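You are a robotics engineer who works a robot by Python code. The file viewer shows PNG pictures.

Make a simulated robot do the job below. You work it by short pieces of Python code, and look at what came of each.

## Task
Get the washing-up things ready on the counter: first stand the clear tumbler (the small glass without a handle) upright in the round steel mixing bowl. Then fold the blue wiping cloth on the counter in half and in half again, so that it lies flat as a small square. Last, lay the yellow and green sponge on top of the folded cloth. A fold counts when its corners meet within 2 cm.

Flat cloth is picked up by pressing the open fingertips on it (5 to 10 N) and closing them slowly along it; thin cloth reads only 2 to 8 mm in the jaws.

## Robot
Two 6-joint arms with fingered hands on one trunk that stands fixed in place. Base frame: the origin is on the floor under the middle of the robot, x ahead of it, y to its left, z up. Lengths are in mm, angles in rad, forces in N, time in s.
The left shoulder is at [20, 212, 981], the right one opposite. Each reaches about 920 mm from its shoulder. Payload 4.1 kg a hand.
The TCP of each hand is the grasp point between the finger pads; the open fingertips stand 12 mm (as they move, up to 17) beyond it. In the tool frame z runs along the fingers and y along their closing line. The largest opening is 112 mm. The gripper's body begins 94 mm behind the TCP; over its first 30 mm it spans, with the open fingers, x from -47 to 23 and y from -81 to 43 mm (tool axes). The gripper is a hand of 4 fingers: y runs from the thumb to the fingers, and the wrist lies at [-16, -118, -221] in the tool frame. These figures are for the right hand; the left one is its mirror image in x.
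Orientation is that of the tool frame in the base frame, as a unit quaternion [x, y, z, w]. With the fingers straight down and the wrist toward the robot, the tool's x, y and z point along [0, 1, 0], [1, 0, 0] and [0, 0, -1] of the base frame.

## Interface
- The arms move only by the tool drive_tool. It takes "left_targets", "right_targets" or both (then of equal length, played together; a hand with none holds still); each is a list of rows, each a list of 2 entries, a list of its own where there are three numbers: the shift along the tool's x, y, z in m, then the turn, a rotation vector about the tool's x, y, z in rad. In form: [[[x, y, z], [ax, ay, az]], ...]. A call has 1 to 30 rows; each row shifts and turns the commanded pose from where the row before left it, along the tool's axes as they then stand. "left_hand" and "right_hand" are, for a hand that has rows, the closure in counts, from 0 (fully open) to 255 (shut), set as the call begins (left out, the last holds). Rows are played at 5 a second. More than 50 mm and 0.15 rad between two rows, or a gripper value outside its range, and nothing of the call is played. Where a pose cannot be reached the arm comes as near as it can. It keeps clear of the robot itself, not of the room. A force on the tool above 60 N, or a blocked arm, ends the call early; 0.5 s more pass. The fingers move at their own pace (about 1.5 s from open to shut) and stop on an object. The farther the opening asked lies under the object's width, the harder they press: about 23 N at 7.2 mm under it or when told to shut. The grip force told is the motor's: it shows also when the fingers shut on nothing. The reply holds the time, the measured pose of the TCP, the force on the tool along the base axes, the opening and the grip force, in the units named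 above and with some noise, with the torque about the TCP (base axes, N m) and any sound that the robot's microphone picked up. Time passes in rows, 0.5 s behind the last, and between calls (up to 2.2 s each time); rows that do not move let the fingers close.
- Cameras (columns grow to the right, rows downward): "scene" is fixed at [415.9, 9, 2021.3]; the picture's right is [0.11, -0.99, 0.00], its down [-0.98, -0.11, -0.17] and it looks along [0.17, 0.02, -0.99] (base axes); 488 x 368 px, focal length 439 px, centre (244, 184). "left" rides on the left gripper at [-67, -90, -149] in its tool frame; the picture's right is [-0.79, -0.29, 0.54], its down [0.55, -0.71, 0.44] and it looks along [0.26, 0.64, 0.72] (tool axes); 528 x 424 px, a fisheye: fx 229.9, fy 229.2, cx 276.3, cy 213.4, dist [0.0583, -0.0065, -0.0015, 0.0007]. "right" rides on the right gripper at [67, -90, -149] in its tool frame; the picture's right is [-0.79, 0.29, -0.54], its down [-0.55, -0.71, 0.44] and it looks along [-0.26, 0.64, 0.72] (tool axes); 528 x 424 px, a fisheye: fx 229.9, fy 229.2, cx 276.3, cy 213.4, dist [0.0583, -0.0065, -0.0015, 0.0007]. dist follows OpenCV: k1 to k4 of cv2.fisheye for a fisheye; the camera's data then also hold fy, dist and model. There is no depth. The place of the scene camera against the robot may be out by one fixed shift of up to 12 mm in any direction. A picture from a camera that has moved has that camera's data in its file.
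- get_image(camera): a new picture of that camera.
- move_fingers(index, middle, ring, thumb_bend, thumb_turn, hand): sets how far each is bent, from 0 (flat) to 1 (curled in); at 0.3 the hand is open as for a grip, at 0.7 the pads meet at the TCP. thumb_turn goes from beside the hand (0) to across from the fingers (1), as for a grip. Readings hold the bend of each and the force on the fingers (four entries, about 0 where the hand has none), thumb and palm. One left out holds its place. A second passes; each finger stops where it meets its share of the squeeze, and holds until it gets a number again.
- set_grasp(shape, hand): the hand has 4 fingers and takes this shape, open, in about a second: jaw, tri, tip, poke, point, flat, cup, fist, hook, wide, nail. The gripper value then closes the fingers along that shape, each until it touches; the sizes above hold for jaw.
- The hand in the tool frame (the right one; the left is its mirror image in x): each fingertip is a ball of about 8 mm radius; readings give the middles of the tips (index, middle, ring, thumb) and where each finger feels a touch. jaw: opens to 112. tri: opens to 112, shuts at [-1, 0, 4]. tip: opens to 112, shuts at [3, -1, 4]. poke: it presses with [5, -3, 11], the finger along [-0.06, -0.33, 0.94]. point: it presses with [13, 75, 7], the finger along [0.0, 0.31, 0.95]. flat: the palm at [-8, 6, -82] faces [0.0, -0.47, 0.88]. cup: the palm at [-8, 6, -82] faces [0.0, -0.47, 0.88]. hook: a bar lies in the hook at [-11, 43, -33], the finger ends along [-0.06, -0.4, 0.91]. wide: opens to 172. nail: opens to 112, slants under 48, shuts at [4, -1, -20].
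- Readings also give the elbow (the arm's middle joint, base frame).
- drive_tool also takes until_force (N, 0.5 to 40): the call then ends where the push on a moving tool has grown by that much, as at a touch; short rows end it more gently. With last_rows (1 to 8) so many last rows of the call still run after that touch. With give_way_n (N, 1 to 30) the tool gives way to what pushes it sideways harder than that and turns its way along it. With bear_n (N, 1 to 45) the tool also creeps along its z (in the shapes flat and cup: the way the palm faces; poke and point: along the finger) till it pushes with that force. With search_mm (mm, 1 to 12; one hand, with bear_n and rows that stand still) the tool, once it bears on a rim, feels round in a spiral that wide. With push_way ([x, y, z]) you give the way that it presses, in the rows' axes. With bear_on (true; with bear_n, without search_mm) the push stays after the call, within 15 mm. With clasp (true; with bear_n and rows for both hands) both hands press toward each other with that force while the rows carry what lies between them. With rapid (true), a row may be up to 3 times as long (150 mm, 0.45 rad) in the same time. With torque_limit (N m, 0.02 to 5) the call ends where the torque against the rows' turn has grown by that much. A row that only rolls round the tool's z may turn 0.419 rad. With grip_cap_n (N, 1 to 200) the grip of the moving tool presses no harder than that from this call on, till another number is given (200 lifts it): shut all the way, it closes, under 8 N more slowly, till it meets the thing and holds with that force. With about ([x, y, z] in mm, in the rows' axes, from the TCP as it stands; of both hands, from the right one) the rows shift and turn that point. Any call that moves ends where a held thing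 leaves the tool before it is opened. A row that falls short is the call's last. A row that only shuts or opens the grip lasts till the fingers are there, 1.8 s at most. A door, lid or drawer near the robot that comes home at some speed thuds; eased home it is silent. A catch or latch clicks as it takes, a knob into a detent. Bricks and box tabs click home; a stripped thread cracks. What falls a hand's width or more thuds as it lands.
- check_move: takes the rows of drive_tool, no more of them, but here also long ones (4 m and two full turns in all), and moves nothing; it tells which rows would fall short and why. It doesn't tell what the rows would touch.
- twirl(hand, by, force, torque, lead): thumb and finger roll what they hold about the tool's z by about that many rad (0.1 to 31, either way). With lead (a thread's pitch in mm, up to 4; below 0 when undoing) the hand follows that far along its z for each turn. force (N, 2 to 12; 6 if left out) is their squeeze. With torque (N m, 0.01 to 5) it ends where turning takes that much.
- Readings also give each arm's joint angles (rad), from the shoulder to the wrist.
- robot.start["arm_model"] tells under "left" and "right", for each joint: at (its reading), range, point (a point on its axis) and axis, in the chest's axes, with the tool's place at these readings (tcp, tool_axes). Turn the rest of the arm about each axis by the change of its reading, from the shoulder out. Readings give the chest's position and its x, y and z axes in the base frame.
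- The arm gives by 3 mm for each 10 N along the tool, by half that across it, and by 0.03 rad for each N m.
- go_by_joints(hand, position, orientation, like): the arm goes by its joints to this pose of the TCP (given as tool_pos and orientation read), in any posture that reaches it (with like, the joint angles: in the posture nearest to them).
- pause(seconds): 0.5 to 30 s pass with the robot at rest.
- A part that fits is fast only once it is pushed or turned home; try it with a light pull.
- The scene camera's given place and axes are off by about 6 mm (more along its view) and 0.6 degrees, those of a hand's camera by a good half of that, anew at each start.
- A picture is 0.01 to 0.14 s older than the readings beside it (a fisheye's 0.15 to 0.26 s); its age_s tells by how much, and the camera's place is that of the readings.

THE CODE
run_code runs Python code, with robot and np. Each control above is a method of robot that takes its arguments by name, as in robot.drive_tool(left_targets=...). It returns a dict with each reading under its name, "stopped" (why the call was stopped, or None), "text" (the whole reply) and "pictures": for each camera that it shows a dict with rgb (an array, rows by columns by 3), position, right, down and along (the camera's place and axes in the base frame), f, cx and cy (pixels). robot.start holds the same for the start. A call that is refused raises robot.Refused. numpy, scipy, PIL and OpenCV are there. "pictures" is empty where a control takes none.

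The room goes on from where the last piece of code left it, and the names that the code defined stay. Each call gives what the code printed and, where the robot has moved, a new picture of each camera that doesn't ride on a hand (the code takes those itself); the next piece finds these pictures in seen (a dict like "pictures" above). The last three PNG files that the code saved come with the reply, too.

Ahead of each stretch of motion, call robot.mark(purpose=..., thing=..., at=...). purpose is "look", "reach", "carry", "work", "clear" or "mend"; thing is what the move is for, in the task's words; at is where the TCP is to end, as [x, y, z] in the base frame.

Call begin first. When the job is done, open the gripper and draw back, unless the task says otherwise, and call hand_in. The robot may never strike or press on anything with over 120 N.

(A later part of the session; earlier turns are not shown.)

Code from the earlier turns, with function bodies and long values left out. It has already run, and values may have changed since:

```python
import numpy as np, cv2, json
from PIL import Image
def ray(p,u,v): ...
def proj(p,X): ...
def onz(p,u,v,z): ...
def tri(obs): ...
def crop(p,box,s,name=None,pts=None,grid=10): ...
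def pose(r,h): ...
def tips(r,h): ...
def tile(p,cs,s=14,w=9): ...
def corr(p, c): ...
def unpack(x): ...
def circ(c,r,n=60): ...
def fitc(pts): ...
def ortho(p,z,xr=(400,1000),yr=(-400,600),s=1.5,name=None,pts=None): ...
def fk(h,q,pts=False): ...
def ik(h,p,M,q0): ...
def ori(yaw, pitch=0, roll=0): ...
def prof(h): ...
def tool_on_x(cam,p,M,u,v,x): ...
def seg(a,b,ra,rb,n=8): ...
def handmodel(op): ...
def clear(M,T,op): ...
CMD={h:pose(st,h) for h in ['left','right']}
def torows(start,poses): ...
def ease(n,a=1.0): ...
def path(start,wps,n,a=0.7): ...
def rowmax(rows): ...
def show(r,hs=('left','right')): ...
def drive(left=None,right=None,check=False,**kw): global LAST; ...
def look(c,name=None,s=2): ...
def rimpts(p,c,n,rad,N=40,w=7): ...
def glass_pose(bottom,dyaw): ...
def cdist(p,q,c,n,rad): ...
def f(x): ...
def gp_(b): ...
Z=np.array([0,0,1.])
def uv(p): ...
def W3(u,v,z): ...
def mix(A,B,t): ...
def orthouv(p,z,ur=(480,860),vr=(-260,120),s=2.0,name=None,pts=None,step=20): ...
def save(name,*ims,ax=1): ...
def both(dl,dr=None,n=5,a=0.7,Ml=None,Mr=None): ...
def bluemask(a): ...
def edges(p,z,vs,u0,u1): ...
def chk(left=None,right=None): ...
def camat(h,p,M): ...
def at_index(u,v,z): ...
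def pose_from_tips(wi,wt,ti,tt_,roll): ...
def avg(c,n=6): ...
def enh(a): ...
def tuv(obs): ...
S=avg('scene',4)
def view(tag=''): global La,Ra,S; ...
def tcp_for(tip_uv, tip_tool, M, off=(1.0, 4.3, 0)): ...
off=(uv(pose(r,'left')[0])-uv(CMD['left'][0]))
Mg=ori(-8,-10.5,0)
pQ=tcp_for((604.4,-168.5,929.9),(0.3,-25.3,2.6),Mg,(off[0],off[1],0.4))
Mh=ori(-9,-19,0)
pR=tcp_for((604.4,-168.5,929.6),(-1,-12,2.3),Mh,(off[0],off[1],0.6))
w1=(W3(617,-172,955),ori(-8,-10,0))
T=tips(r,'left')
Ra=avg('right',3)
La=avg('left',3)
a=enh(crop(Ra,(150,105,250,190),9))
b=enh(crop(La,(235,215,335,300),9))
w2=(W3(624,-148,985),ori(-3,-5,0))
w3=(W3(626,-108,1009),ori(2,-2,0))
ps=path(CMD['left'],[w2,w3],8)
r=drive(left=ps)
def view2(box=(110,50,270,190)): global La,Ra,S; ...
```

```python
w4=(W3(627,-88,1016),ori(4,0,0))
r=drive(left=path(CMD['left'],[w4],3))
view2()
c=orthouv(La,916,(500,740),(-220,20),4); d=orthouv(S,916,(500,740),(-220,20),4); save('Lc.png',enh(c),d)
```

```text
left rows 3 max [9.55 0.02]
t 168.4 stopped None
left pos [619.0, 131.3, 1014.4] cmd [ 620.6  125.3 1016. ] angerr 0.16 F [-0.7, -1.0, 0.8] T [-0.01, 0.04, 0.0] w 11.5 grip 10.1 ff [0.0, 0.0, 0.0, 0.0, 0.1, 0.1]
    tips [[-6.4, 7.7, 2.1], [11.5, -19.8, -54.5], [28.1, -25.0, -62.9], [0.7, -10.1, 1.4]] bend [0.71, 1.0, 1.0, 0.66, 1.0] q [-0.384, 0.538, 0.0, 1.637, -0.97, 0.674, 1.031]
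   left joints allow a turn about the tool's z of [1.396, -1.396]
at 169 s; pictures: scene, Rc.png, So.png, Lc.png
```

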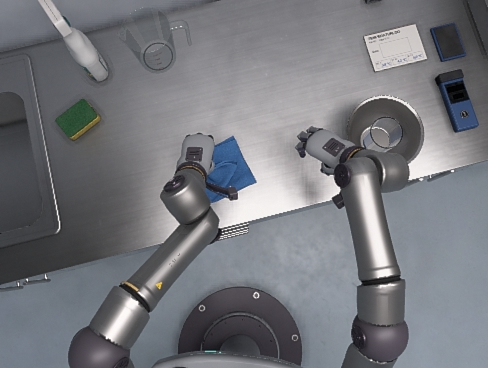

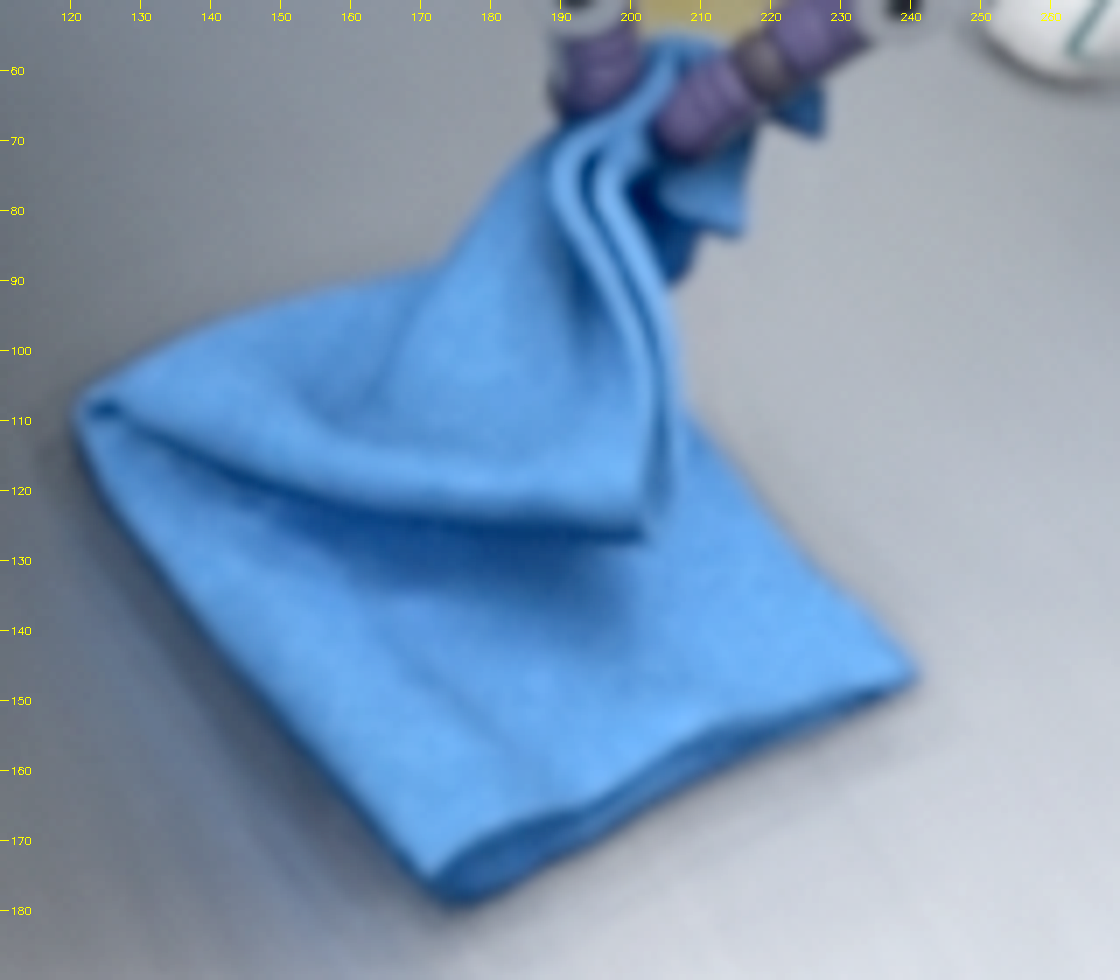

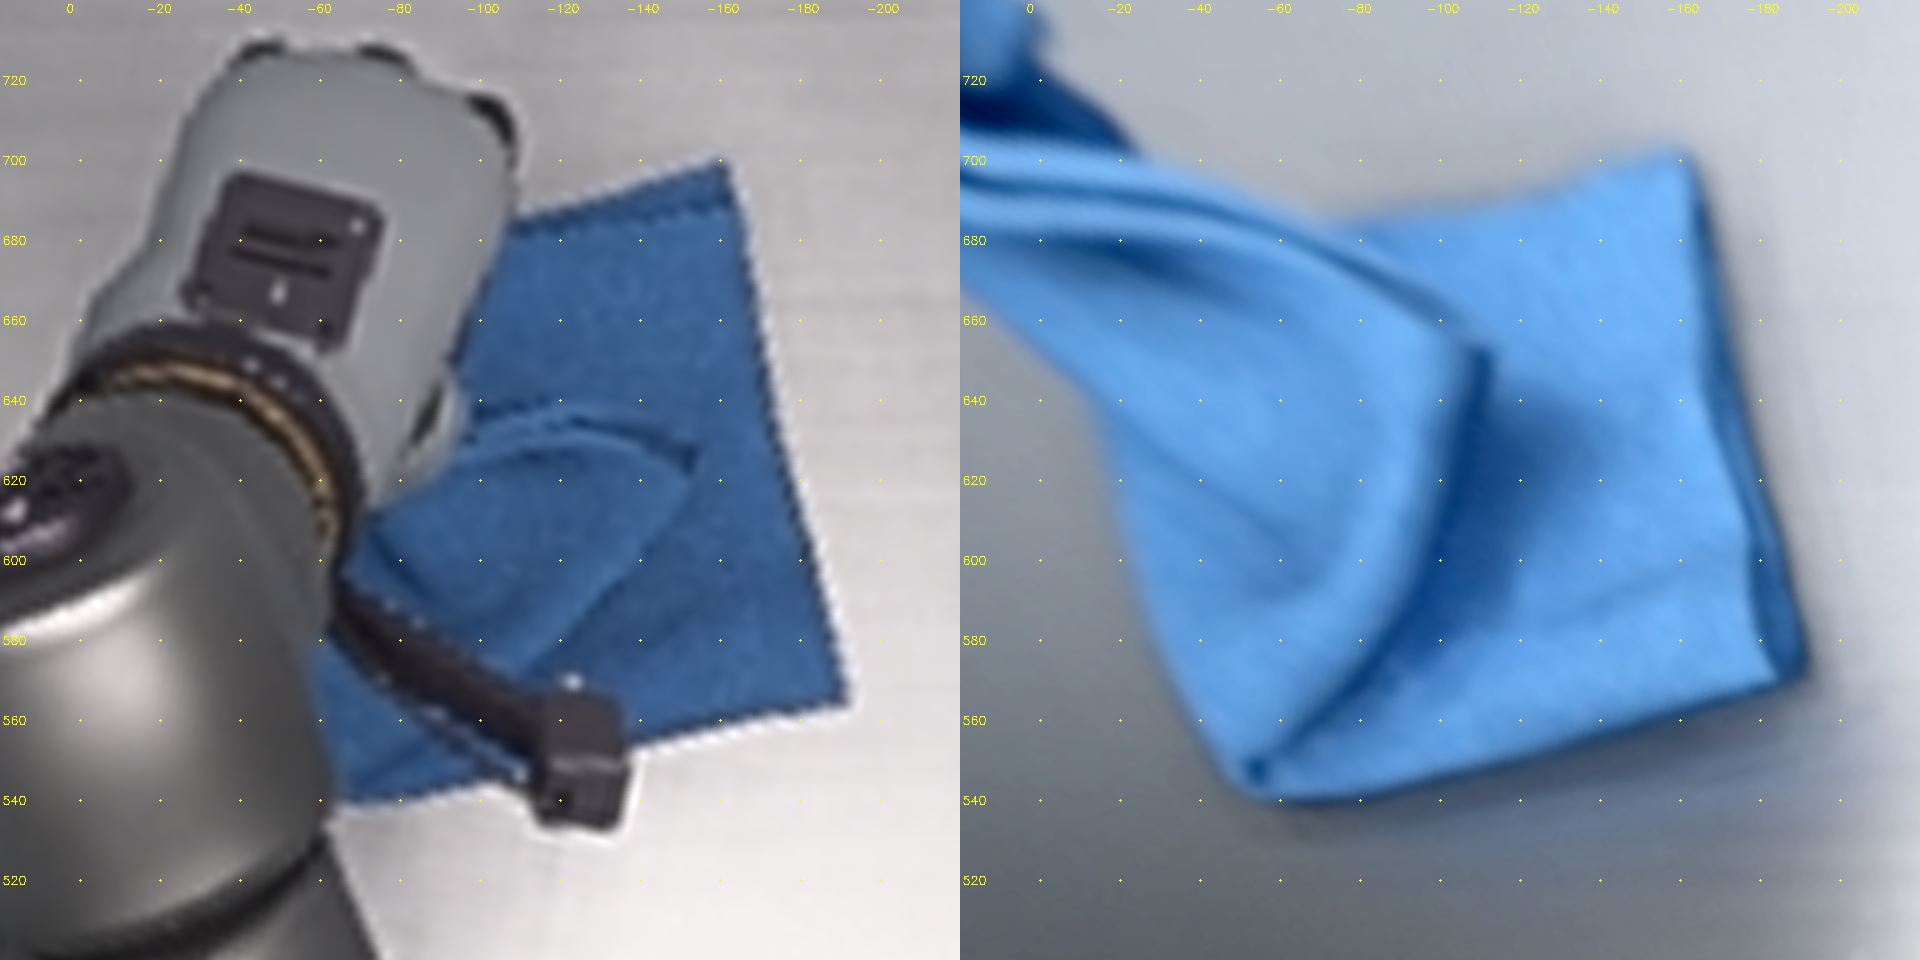

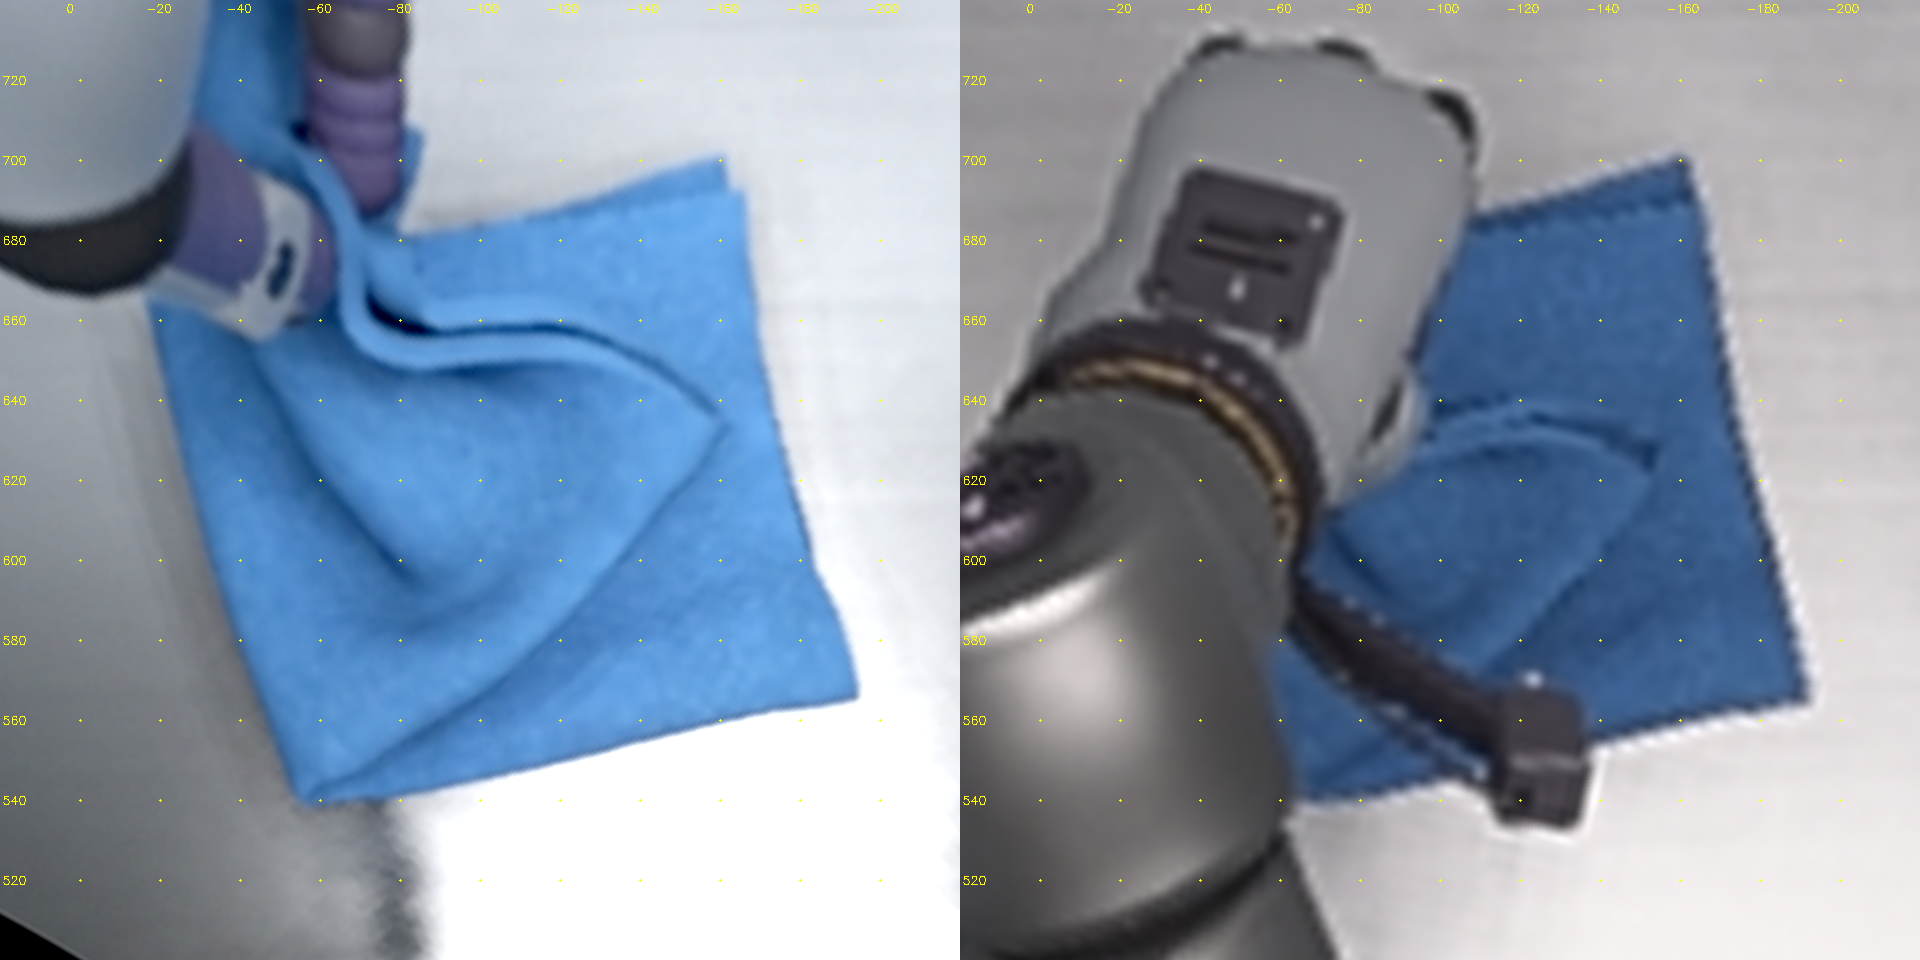

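```python
def cm(u,v,z): return W3(u-1,v-4.8,z+1.6)
robot.mark(purpose='mend',thing='blue wiping cloth',at=[float(x) for x in cm(645,-148,938)])
ps=path(CMD['left'],[(cm(622,-108,1003),ori(5,-2,0)),(cm(620,-126,985),ori(6,-3,0))],6)
r=drive(left=ps)
def view3():
    view2()
    c=orthouv(La,916,(500,740),(-220,20),4); d=orthouv(S,916,(500,740),(-220,20),4); save('Lc.png',enh(c),d)
view3()
```

```text
left rows 6 max [11.75  0.02]
t 170.4 stopped None
left pos [626.0, 87.0, 984.7] cmd [627.3  82.2 986.6] angerr 0.08 F [1.0, 0.5, -0.4] T [0.03, 0.0, -0.01] w 11.4 grip 10.0 ff [0.1, 0.0, 0.1, 0.1, 0.0, 0.1]
    tips [[-6.4, 7.7, 2.1], [11.5, -19.8, -54.5], [28.1, -25.0, -62.9], [1.7, -9.9, 1.7]] bend [0.71, 1.0, 1.0, 0.66, 1.0] q [-0.436, 0.653, 0.0, 1.559, -0.948, 0.731, 1.105]
   left joints allow a turn about the tool's z of [1.396, -1.222]
at 171 s; pictures: scene, Rc.png, So.png, Lc.png
```

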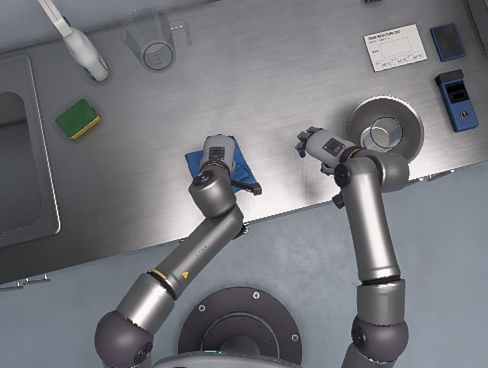

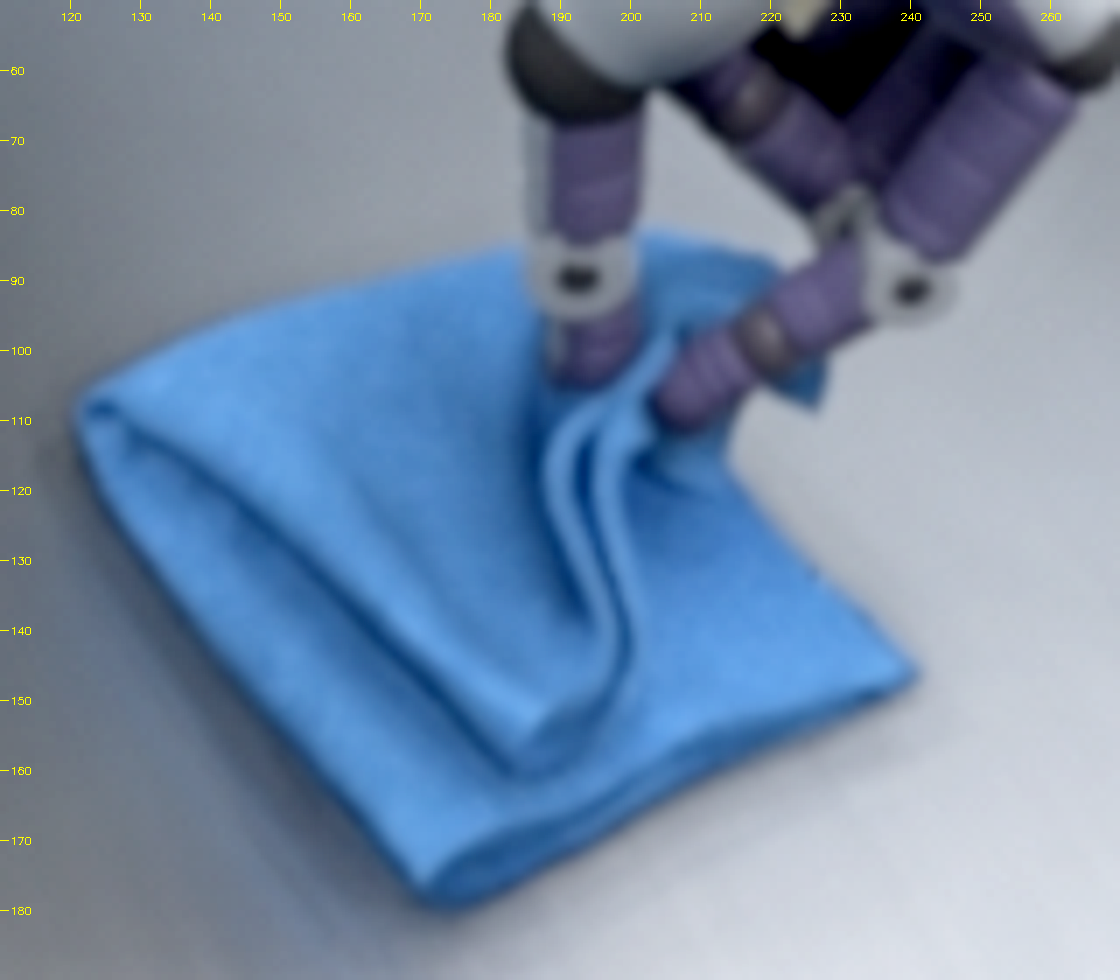

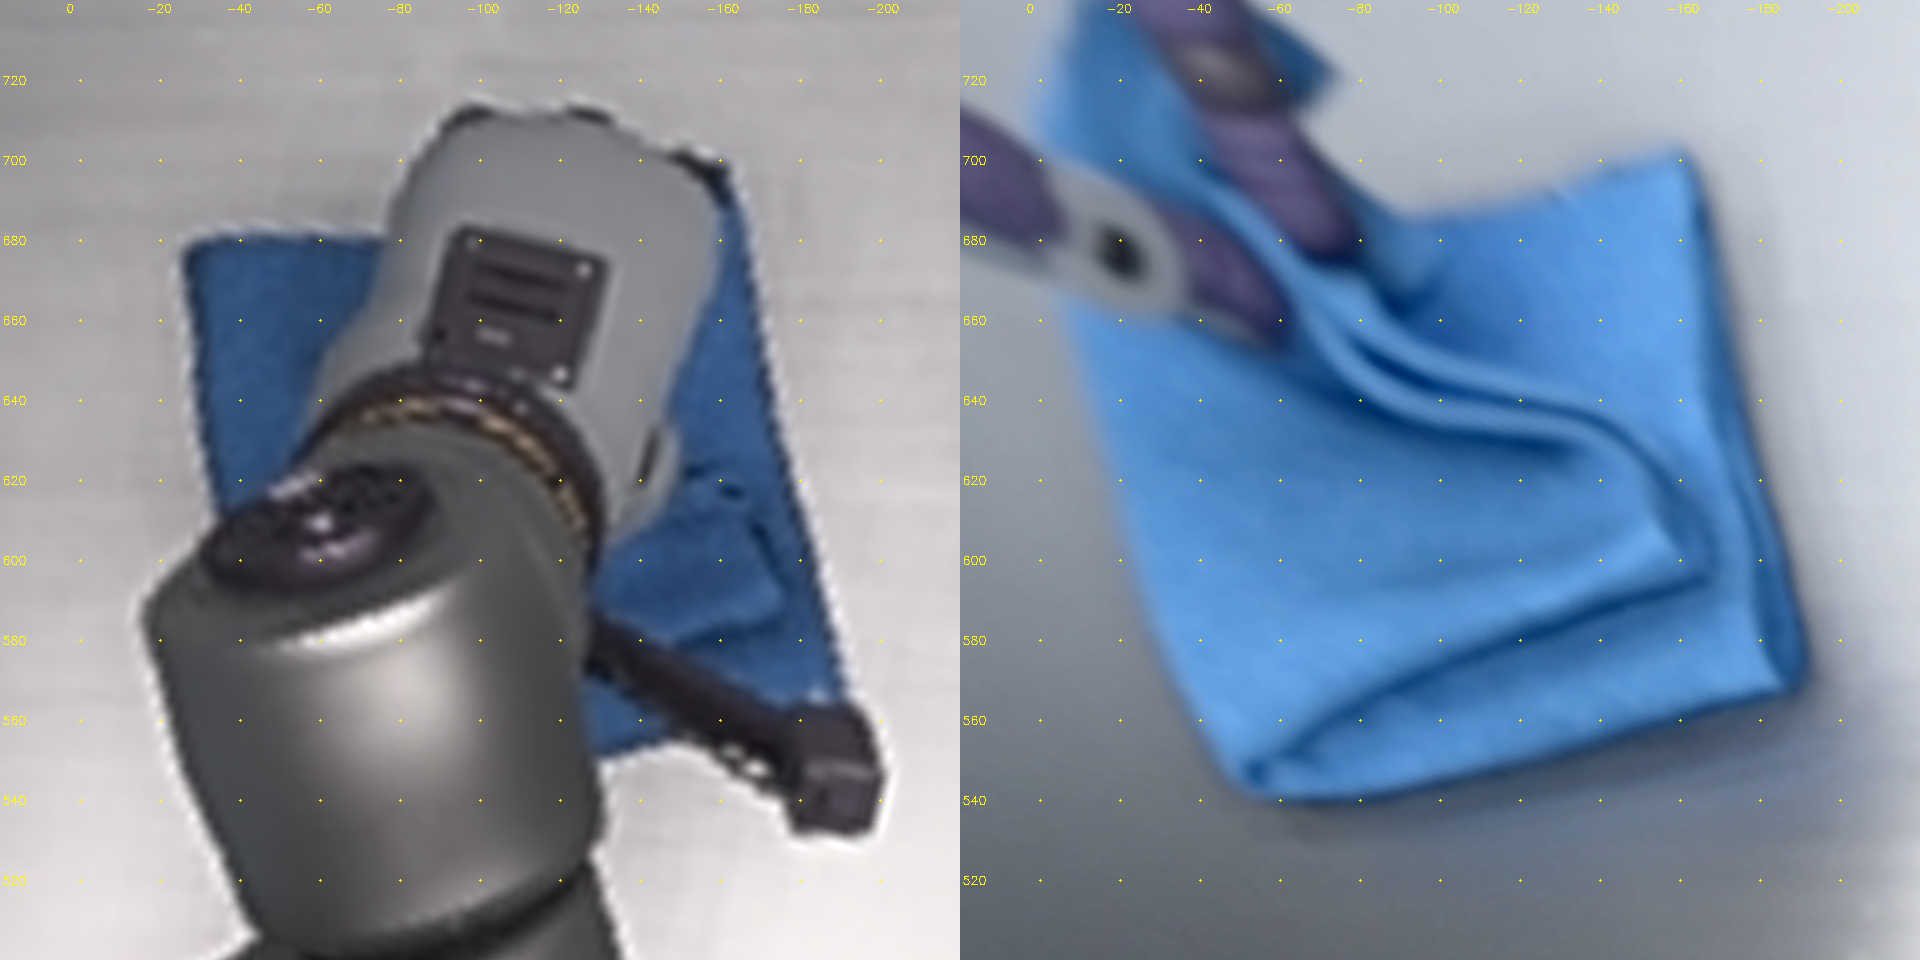

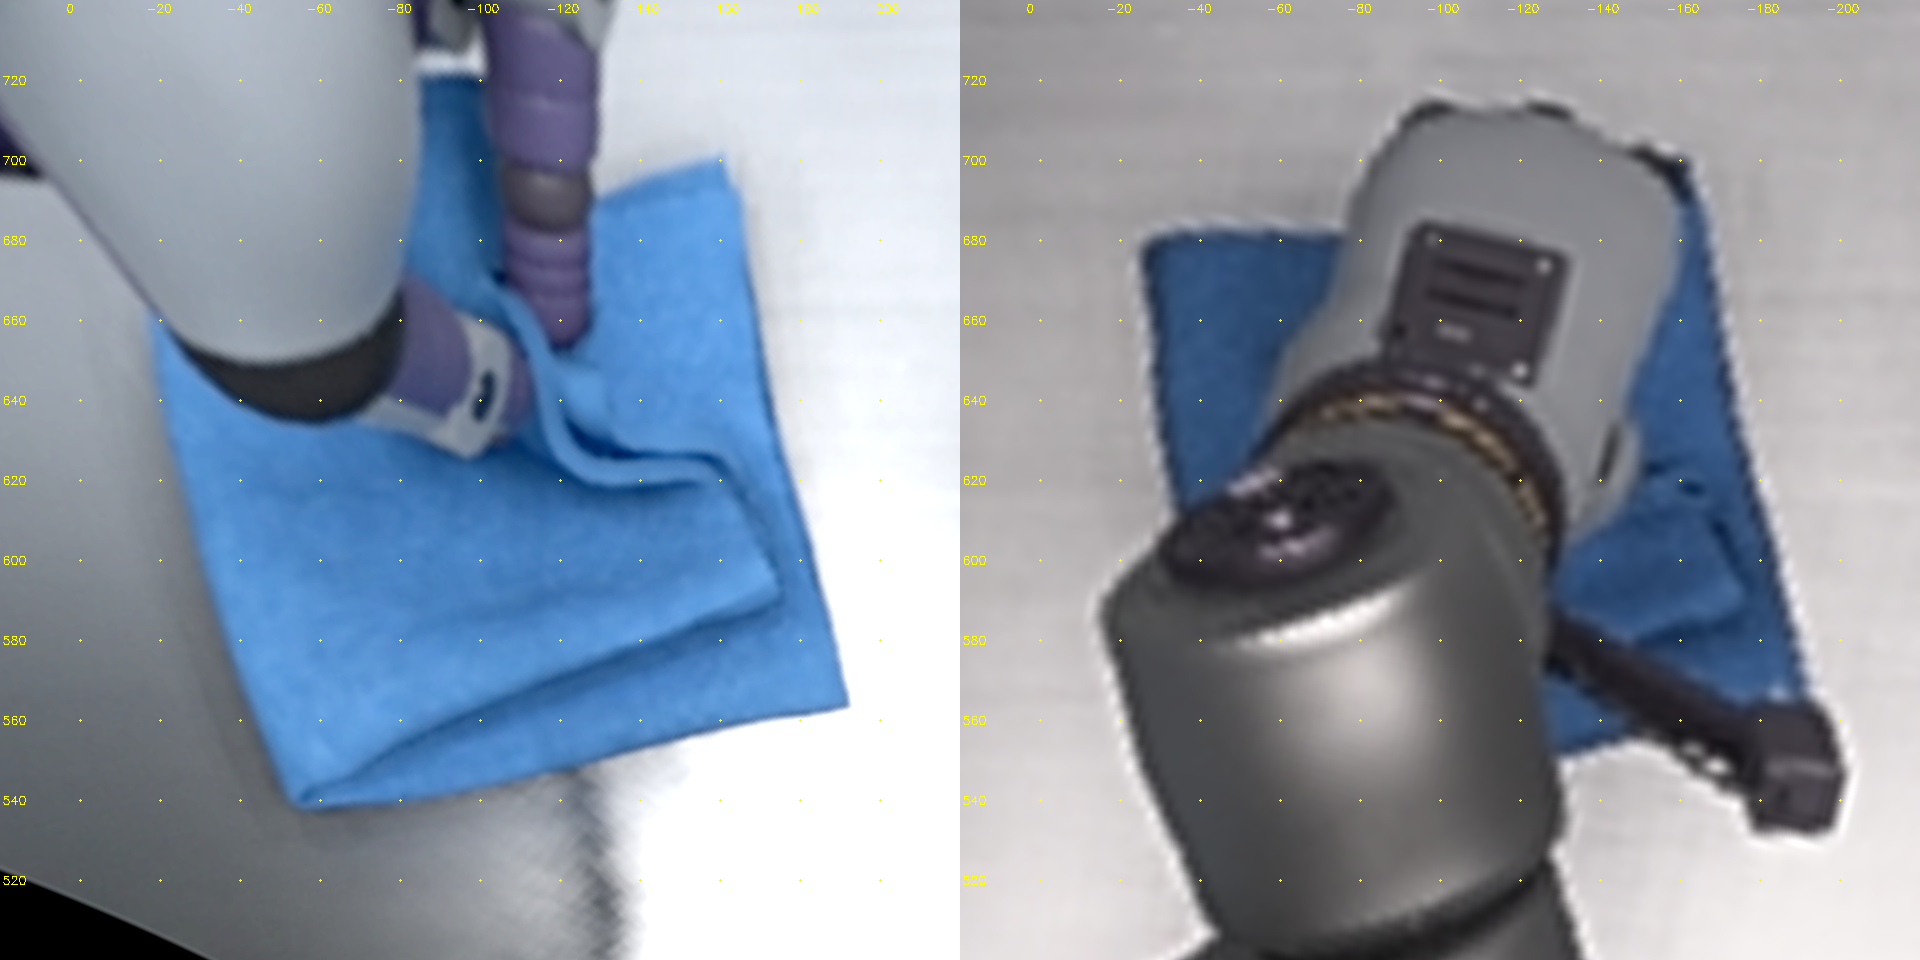

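```python
for pt in (-20,-28,-35):
    ps=path(CMD['left'],[(cm(612,-119,1002),ori(3,pt*0.7,0)),(cm(606,-124,1000),ori(0,pt,0)),(cm(611,-132,978),ori(0,pt,0))],10)
    print(pt,chk(left=ps)[:300])
```

```text
-20 every row is in reach
left fingertips at the last pose, as now bent (base frame): [[626.0, 71.0, 973.0], [620.0, 90.0, 1036.0], [619.0, 107.0, 1045.0], [610.0, 79.0, 979.0]]
-28 every row is in reach
left fingertips at the last pose, as now bent (base frame): [[625.0, 71.0, 972.0], [628.0, 90.0, 1036.0], [628.0, 107.0, 1044.0], [610.0, 79.0, 981.0]]
-35 left hand would fall short: row 7, 8 (row 7: the arm is stretched; short by 3.0 mm and 0.052 rad; no clear posture reaches the last pose from here; it does with the tool turned by [0.314, -0.367, -0.209] rad about the base axes)
left fingertips at the last pose, as now bent (base frame): [[624.0, 71
at 171 s; pictures: scene
```

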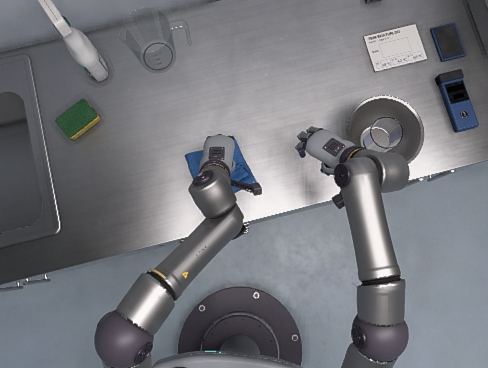

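```python
ps=path(CMD['left'],[(cm(614,-119,1001),ori(3,-16,0)),(cm(607,-123,1001),ori(0,-27,0))],6)
r=drive(left=ps)
view3()
```

```text
left rows 6 max [7.57 0.1 ]
t 172.4 stopped None
left pos [612.1, 84.5, 1001.2] cmd [ 614.    80.7 1002.6] angerr 0.27 F [-0.3, 0.1, 0.2] T [0.02, -0.01, 0.02] w 11.4 grip 9.9 ff [0.0, 0.0, 0.1, 0.0, 0.1, 0.0]
    tips [[-6.9, 6.0, 3.2], [11.5, -19.8, -54.5], [28.1, -25.0, -62.9], [0.3, -11.4, 2.2]] bend [0.71, 1.0, 1.0, 0.66, 1.0] q [-0.415, 0.998, 0.0, 0.621, -0.386, 1.499, 0.412]
   left joints allow a turn about the tool's z of [0.349, -0.349]
at 172 s; pictures: scene, Rc.png, So.png, Lc.png
```

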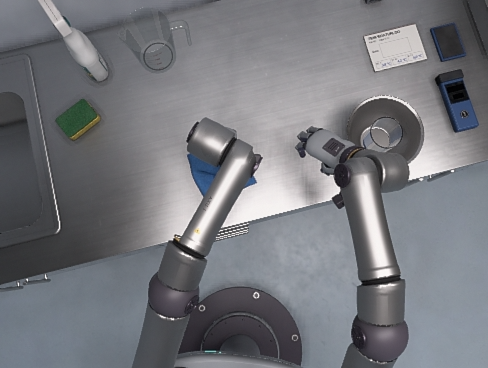

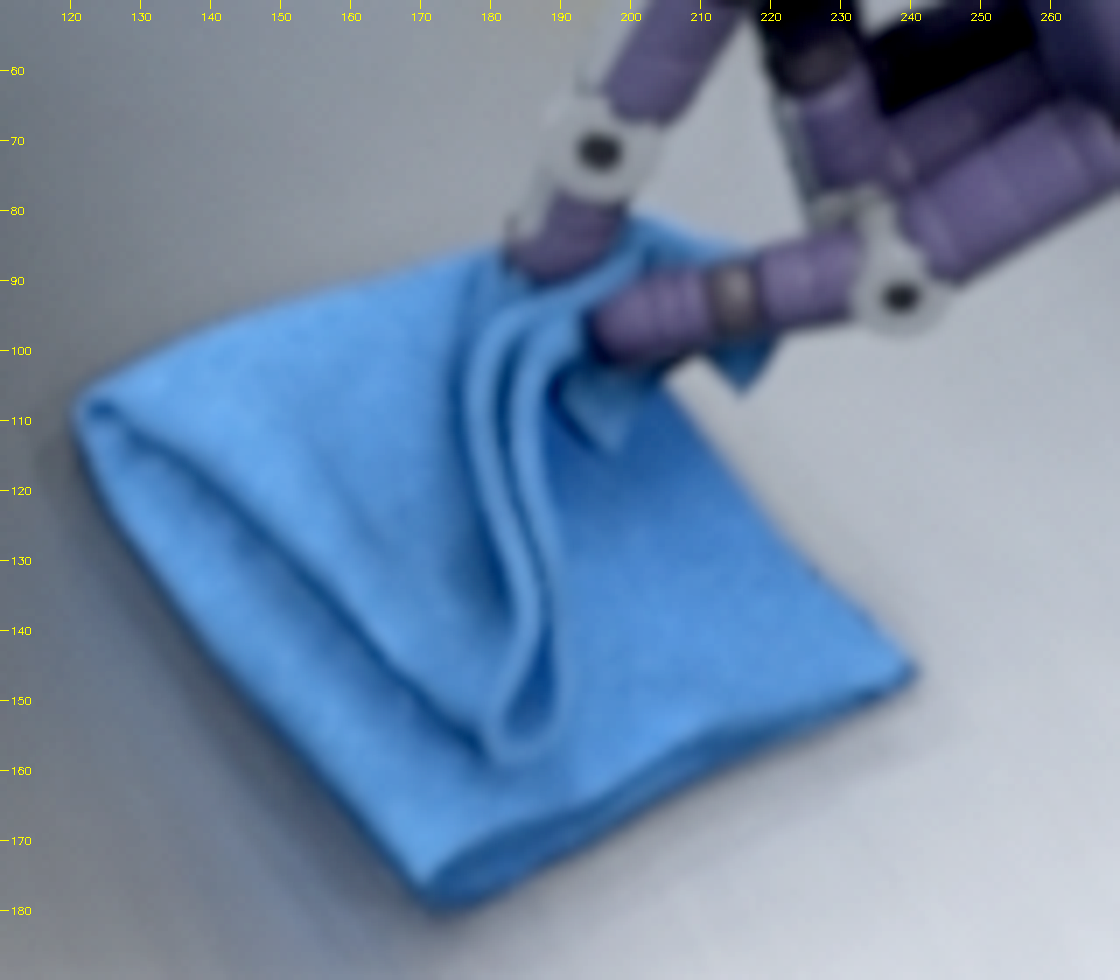

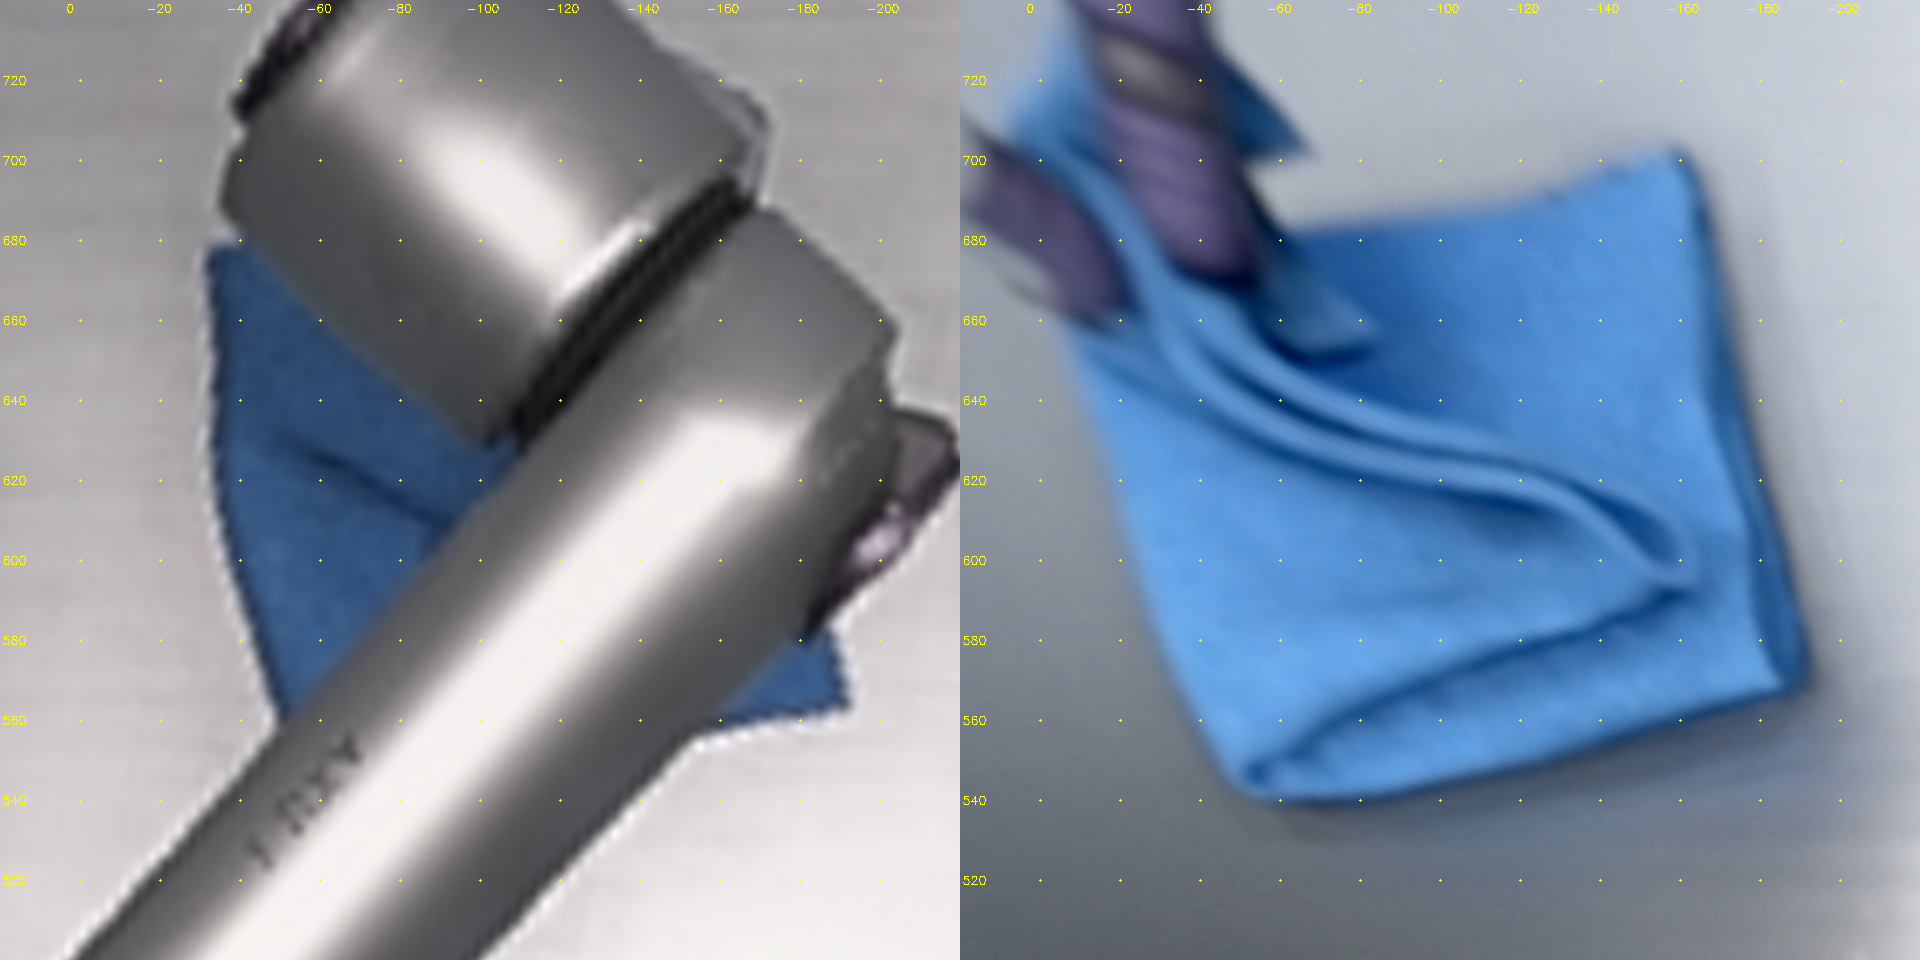

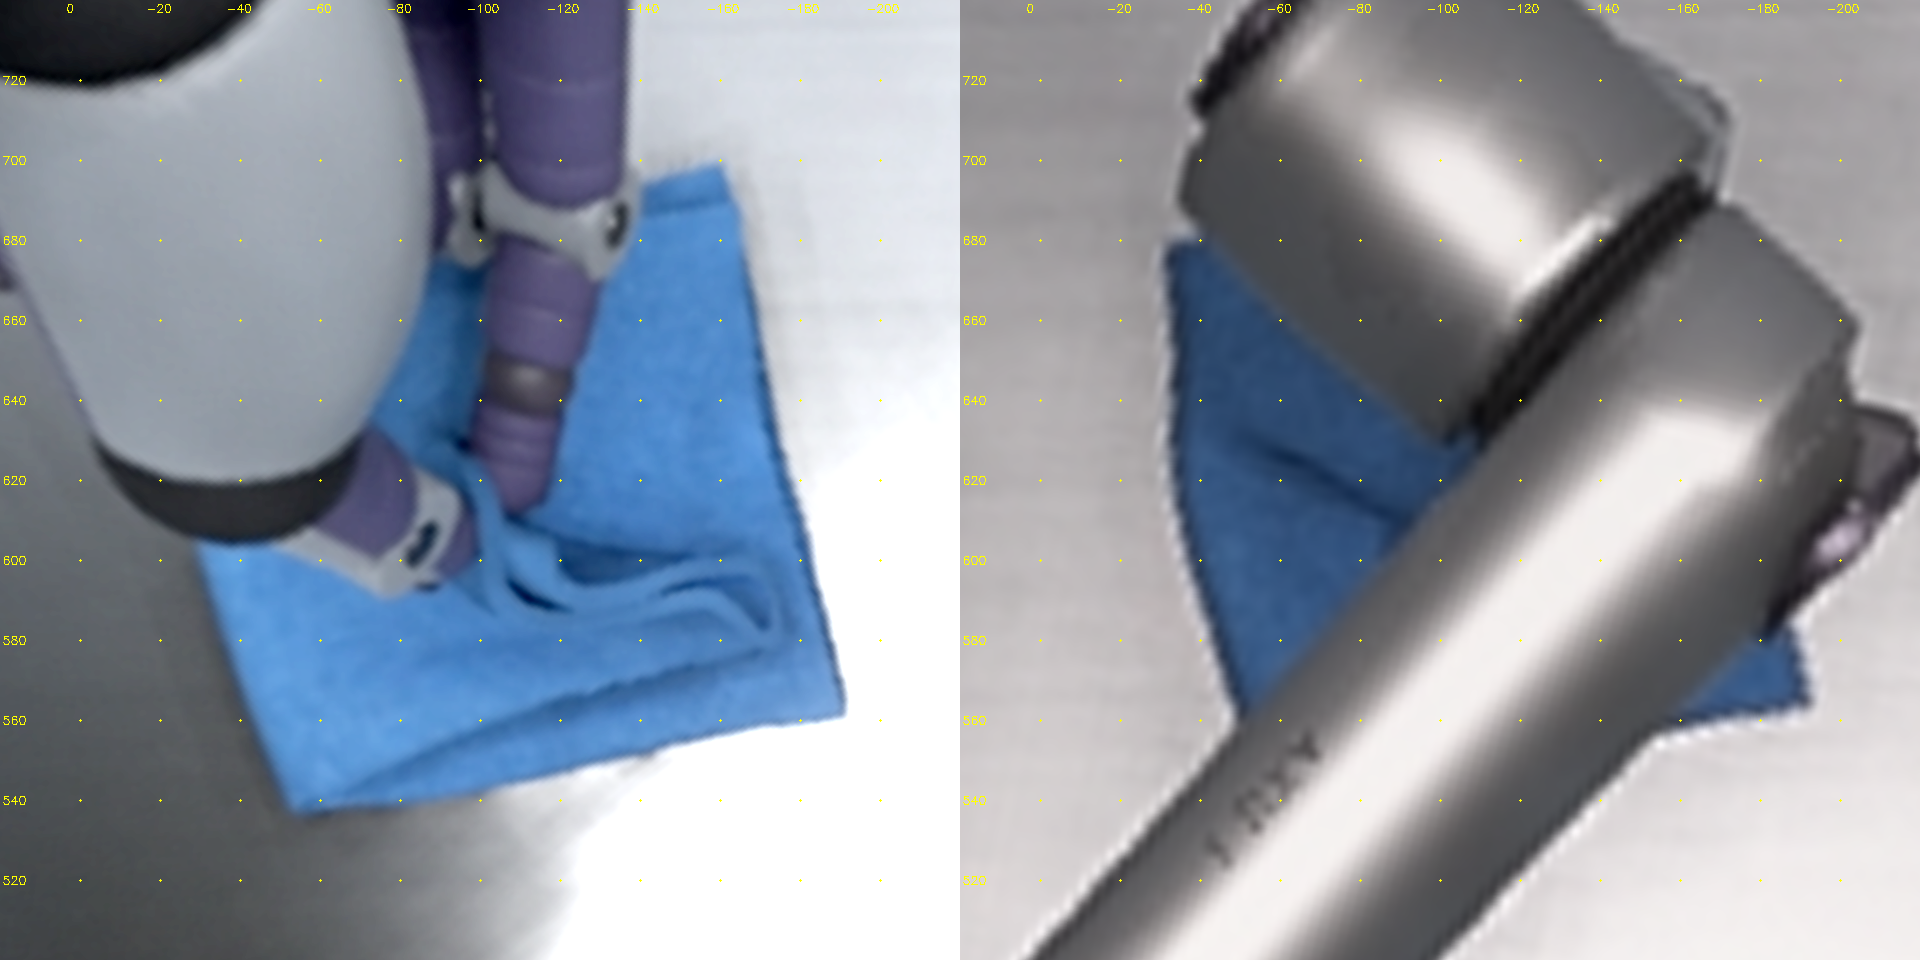

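```python
ps=path(CMD['left'],[(cm(620,-120,994),ori(3,-22,0)),(cm(627,-129,979),ori(5,-20,0)),(cm(636,-138,962),ori(7,-20,0))],8)
print(chk(left=ps)[:200])
r=drive(left=ps)
view3()
```

```text
every row is in reach
left fingertips at the last pose, as now bent (base frame): [[651.0, 74.0, 957.0], [644.0, 92.0, 1020.0], [641.0, 109.0, 1029.0], [635.0, 80.0, 964.0]]
left rows 8 max [11.55  0.04]
t 174.3 stopped None
left pos [644.3, 80.6, 960.8] cmd [646.4  76.2 963.6] angerr 0.32 F [0.1, 0.6, 0.7] T [0.02, 0.02, 0.01] w 11.4 grip 10.4 ff [0.0, 0.0, 0.0, 0.0, 0.1, 0.0]
    tips [[-6.9, 6.0, 3.2], [11.5, -19.8, -54.5], [28.1, -25.0, -62.9], [1.3, -9.4, 2.5]] bend [0.71, 1.0, 1.0, 0.66, 1.0] q [-0.403, 0.963, 0.0, 0.866, -0.499, 1.213, 0.63]
   left joints allow a turn about the tool's z of [0.698, -0.524]
at 174 s; pictures: scene, Rc.png, So.png, Lc.png
```

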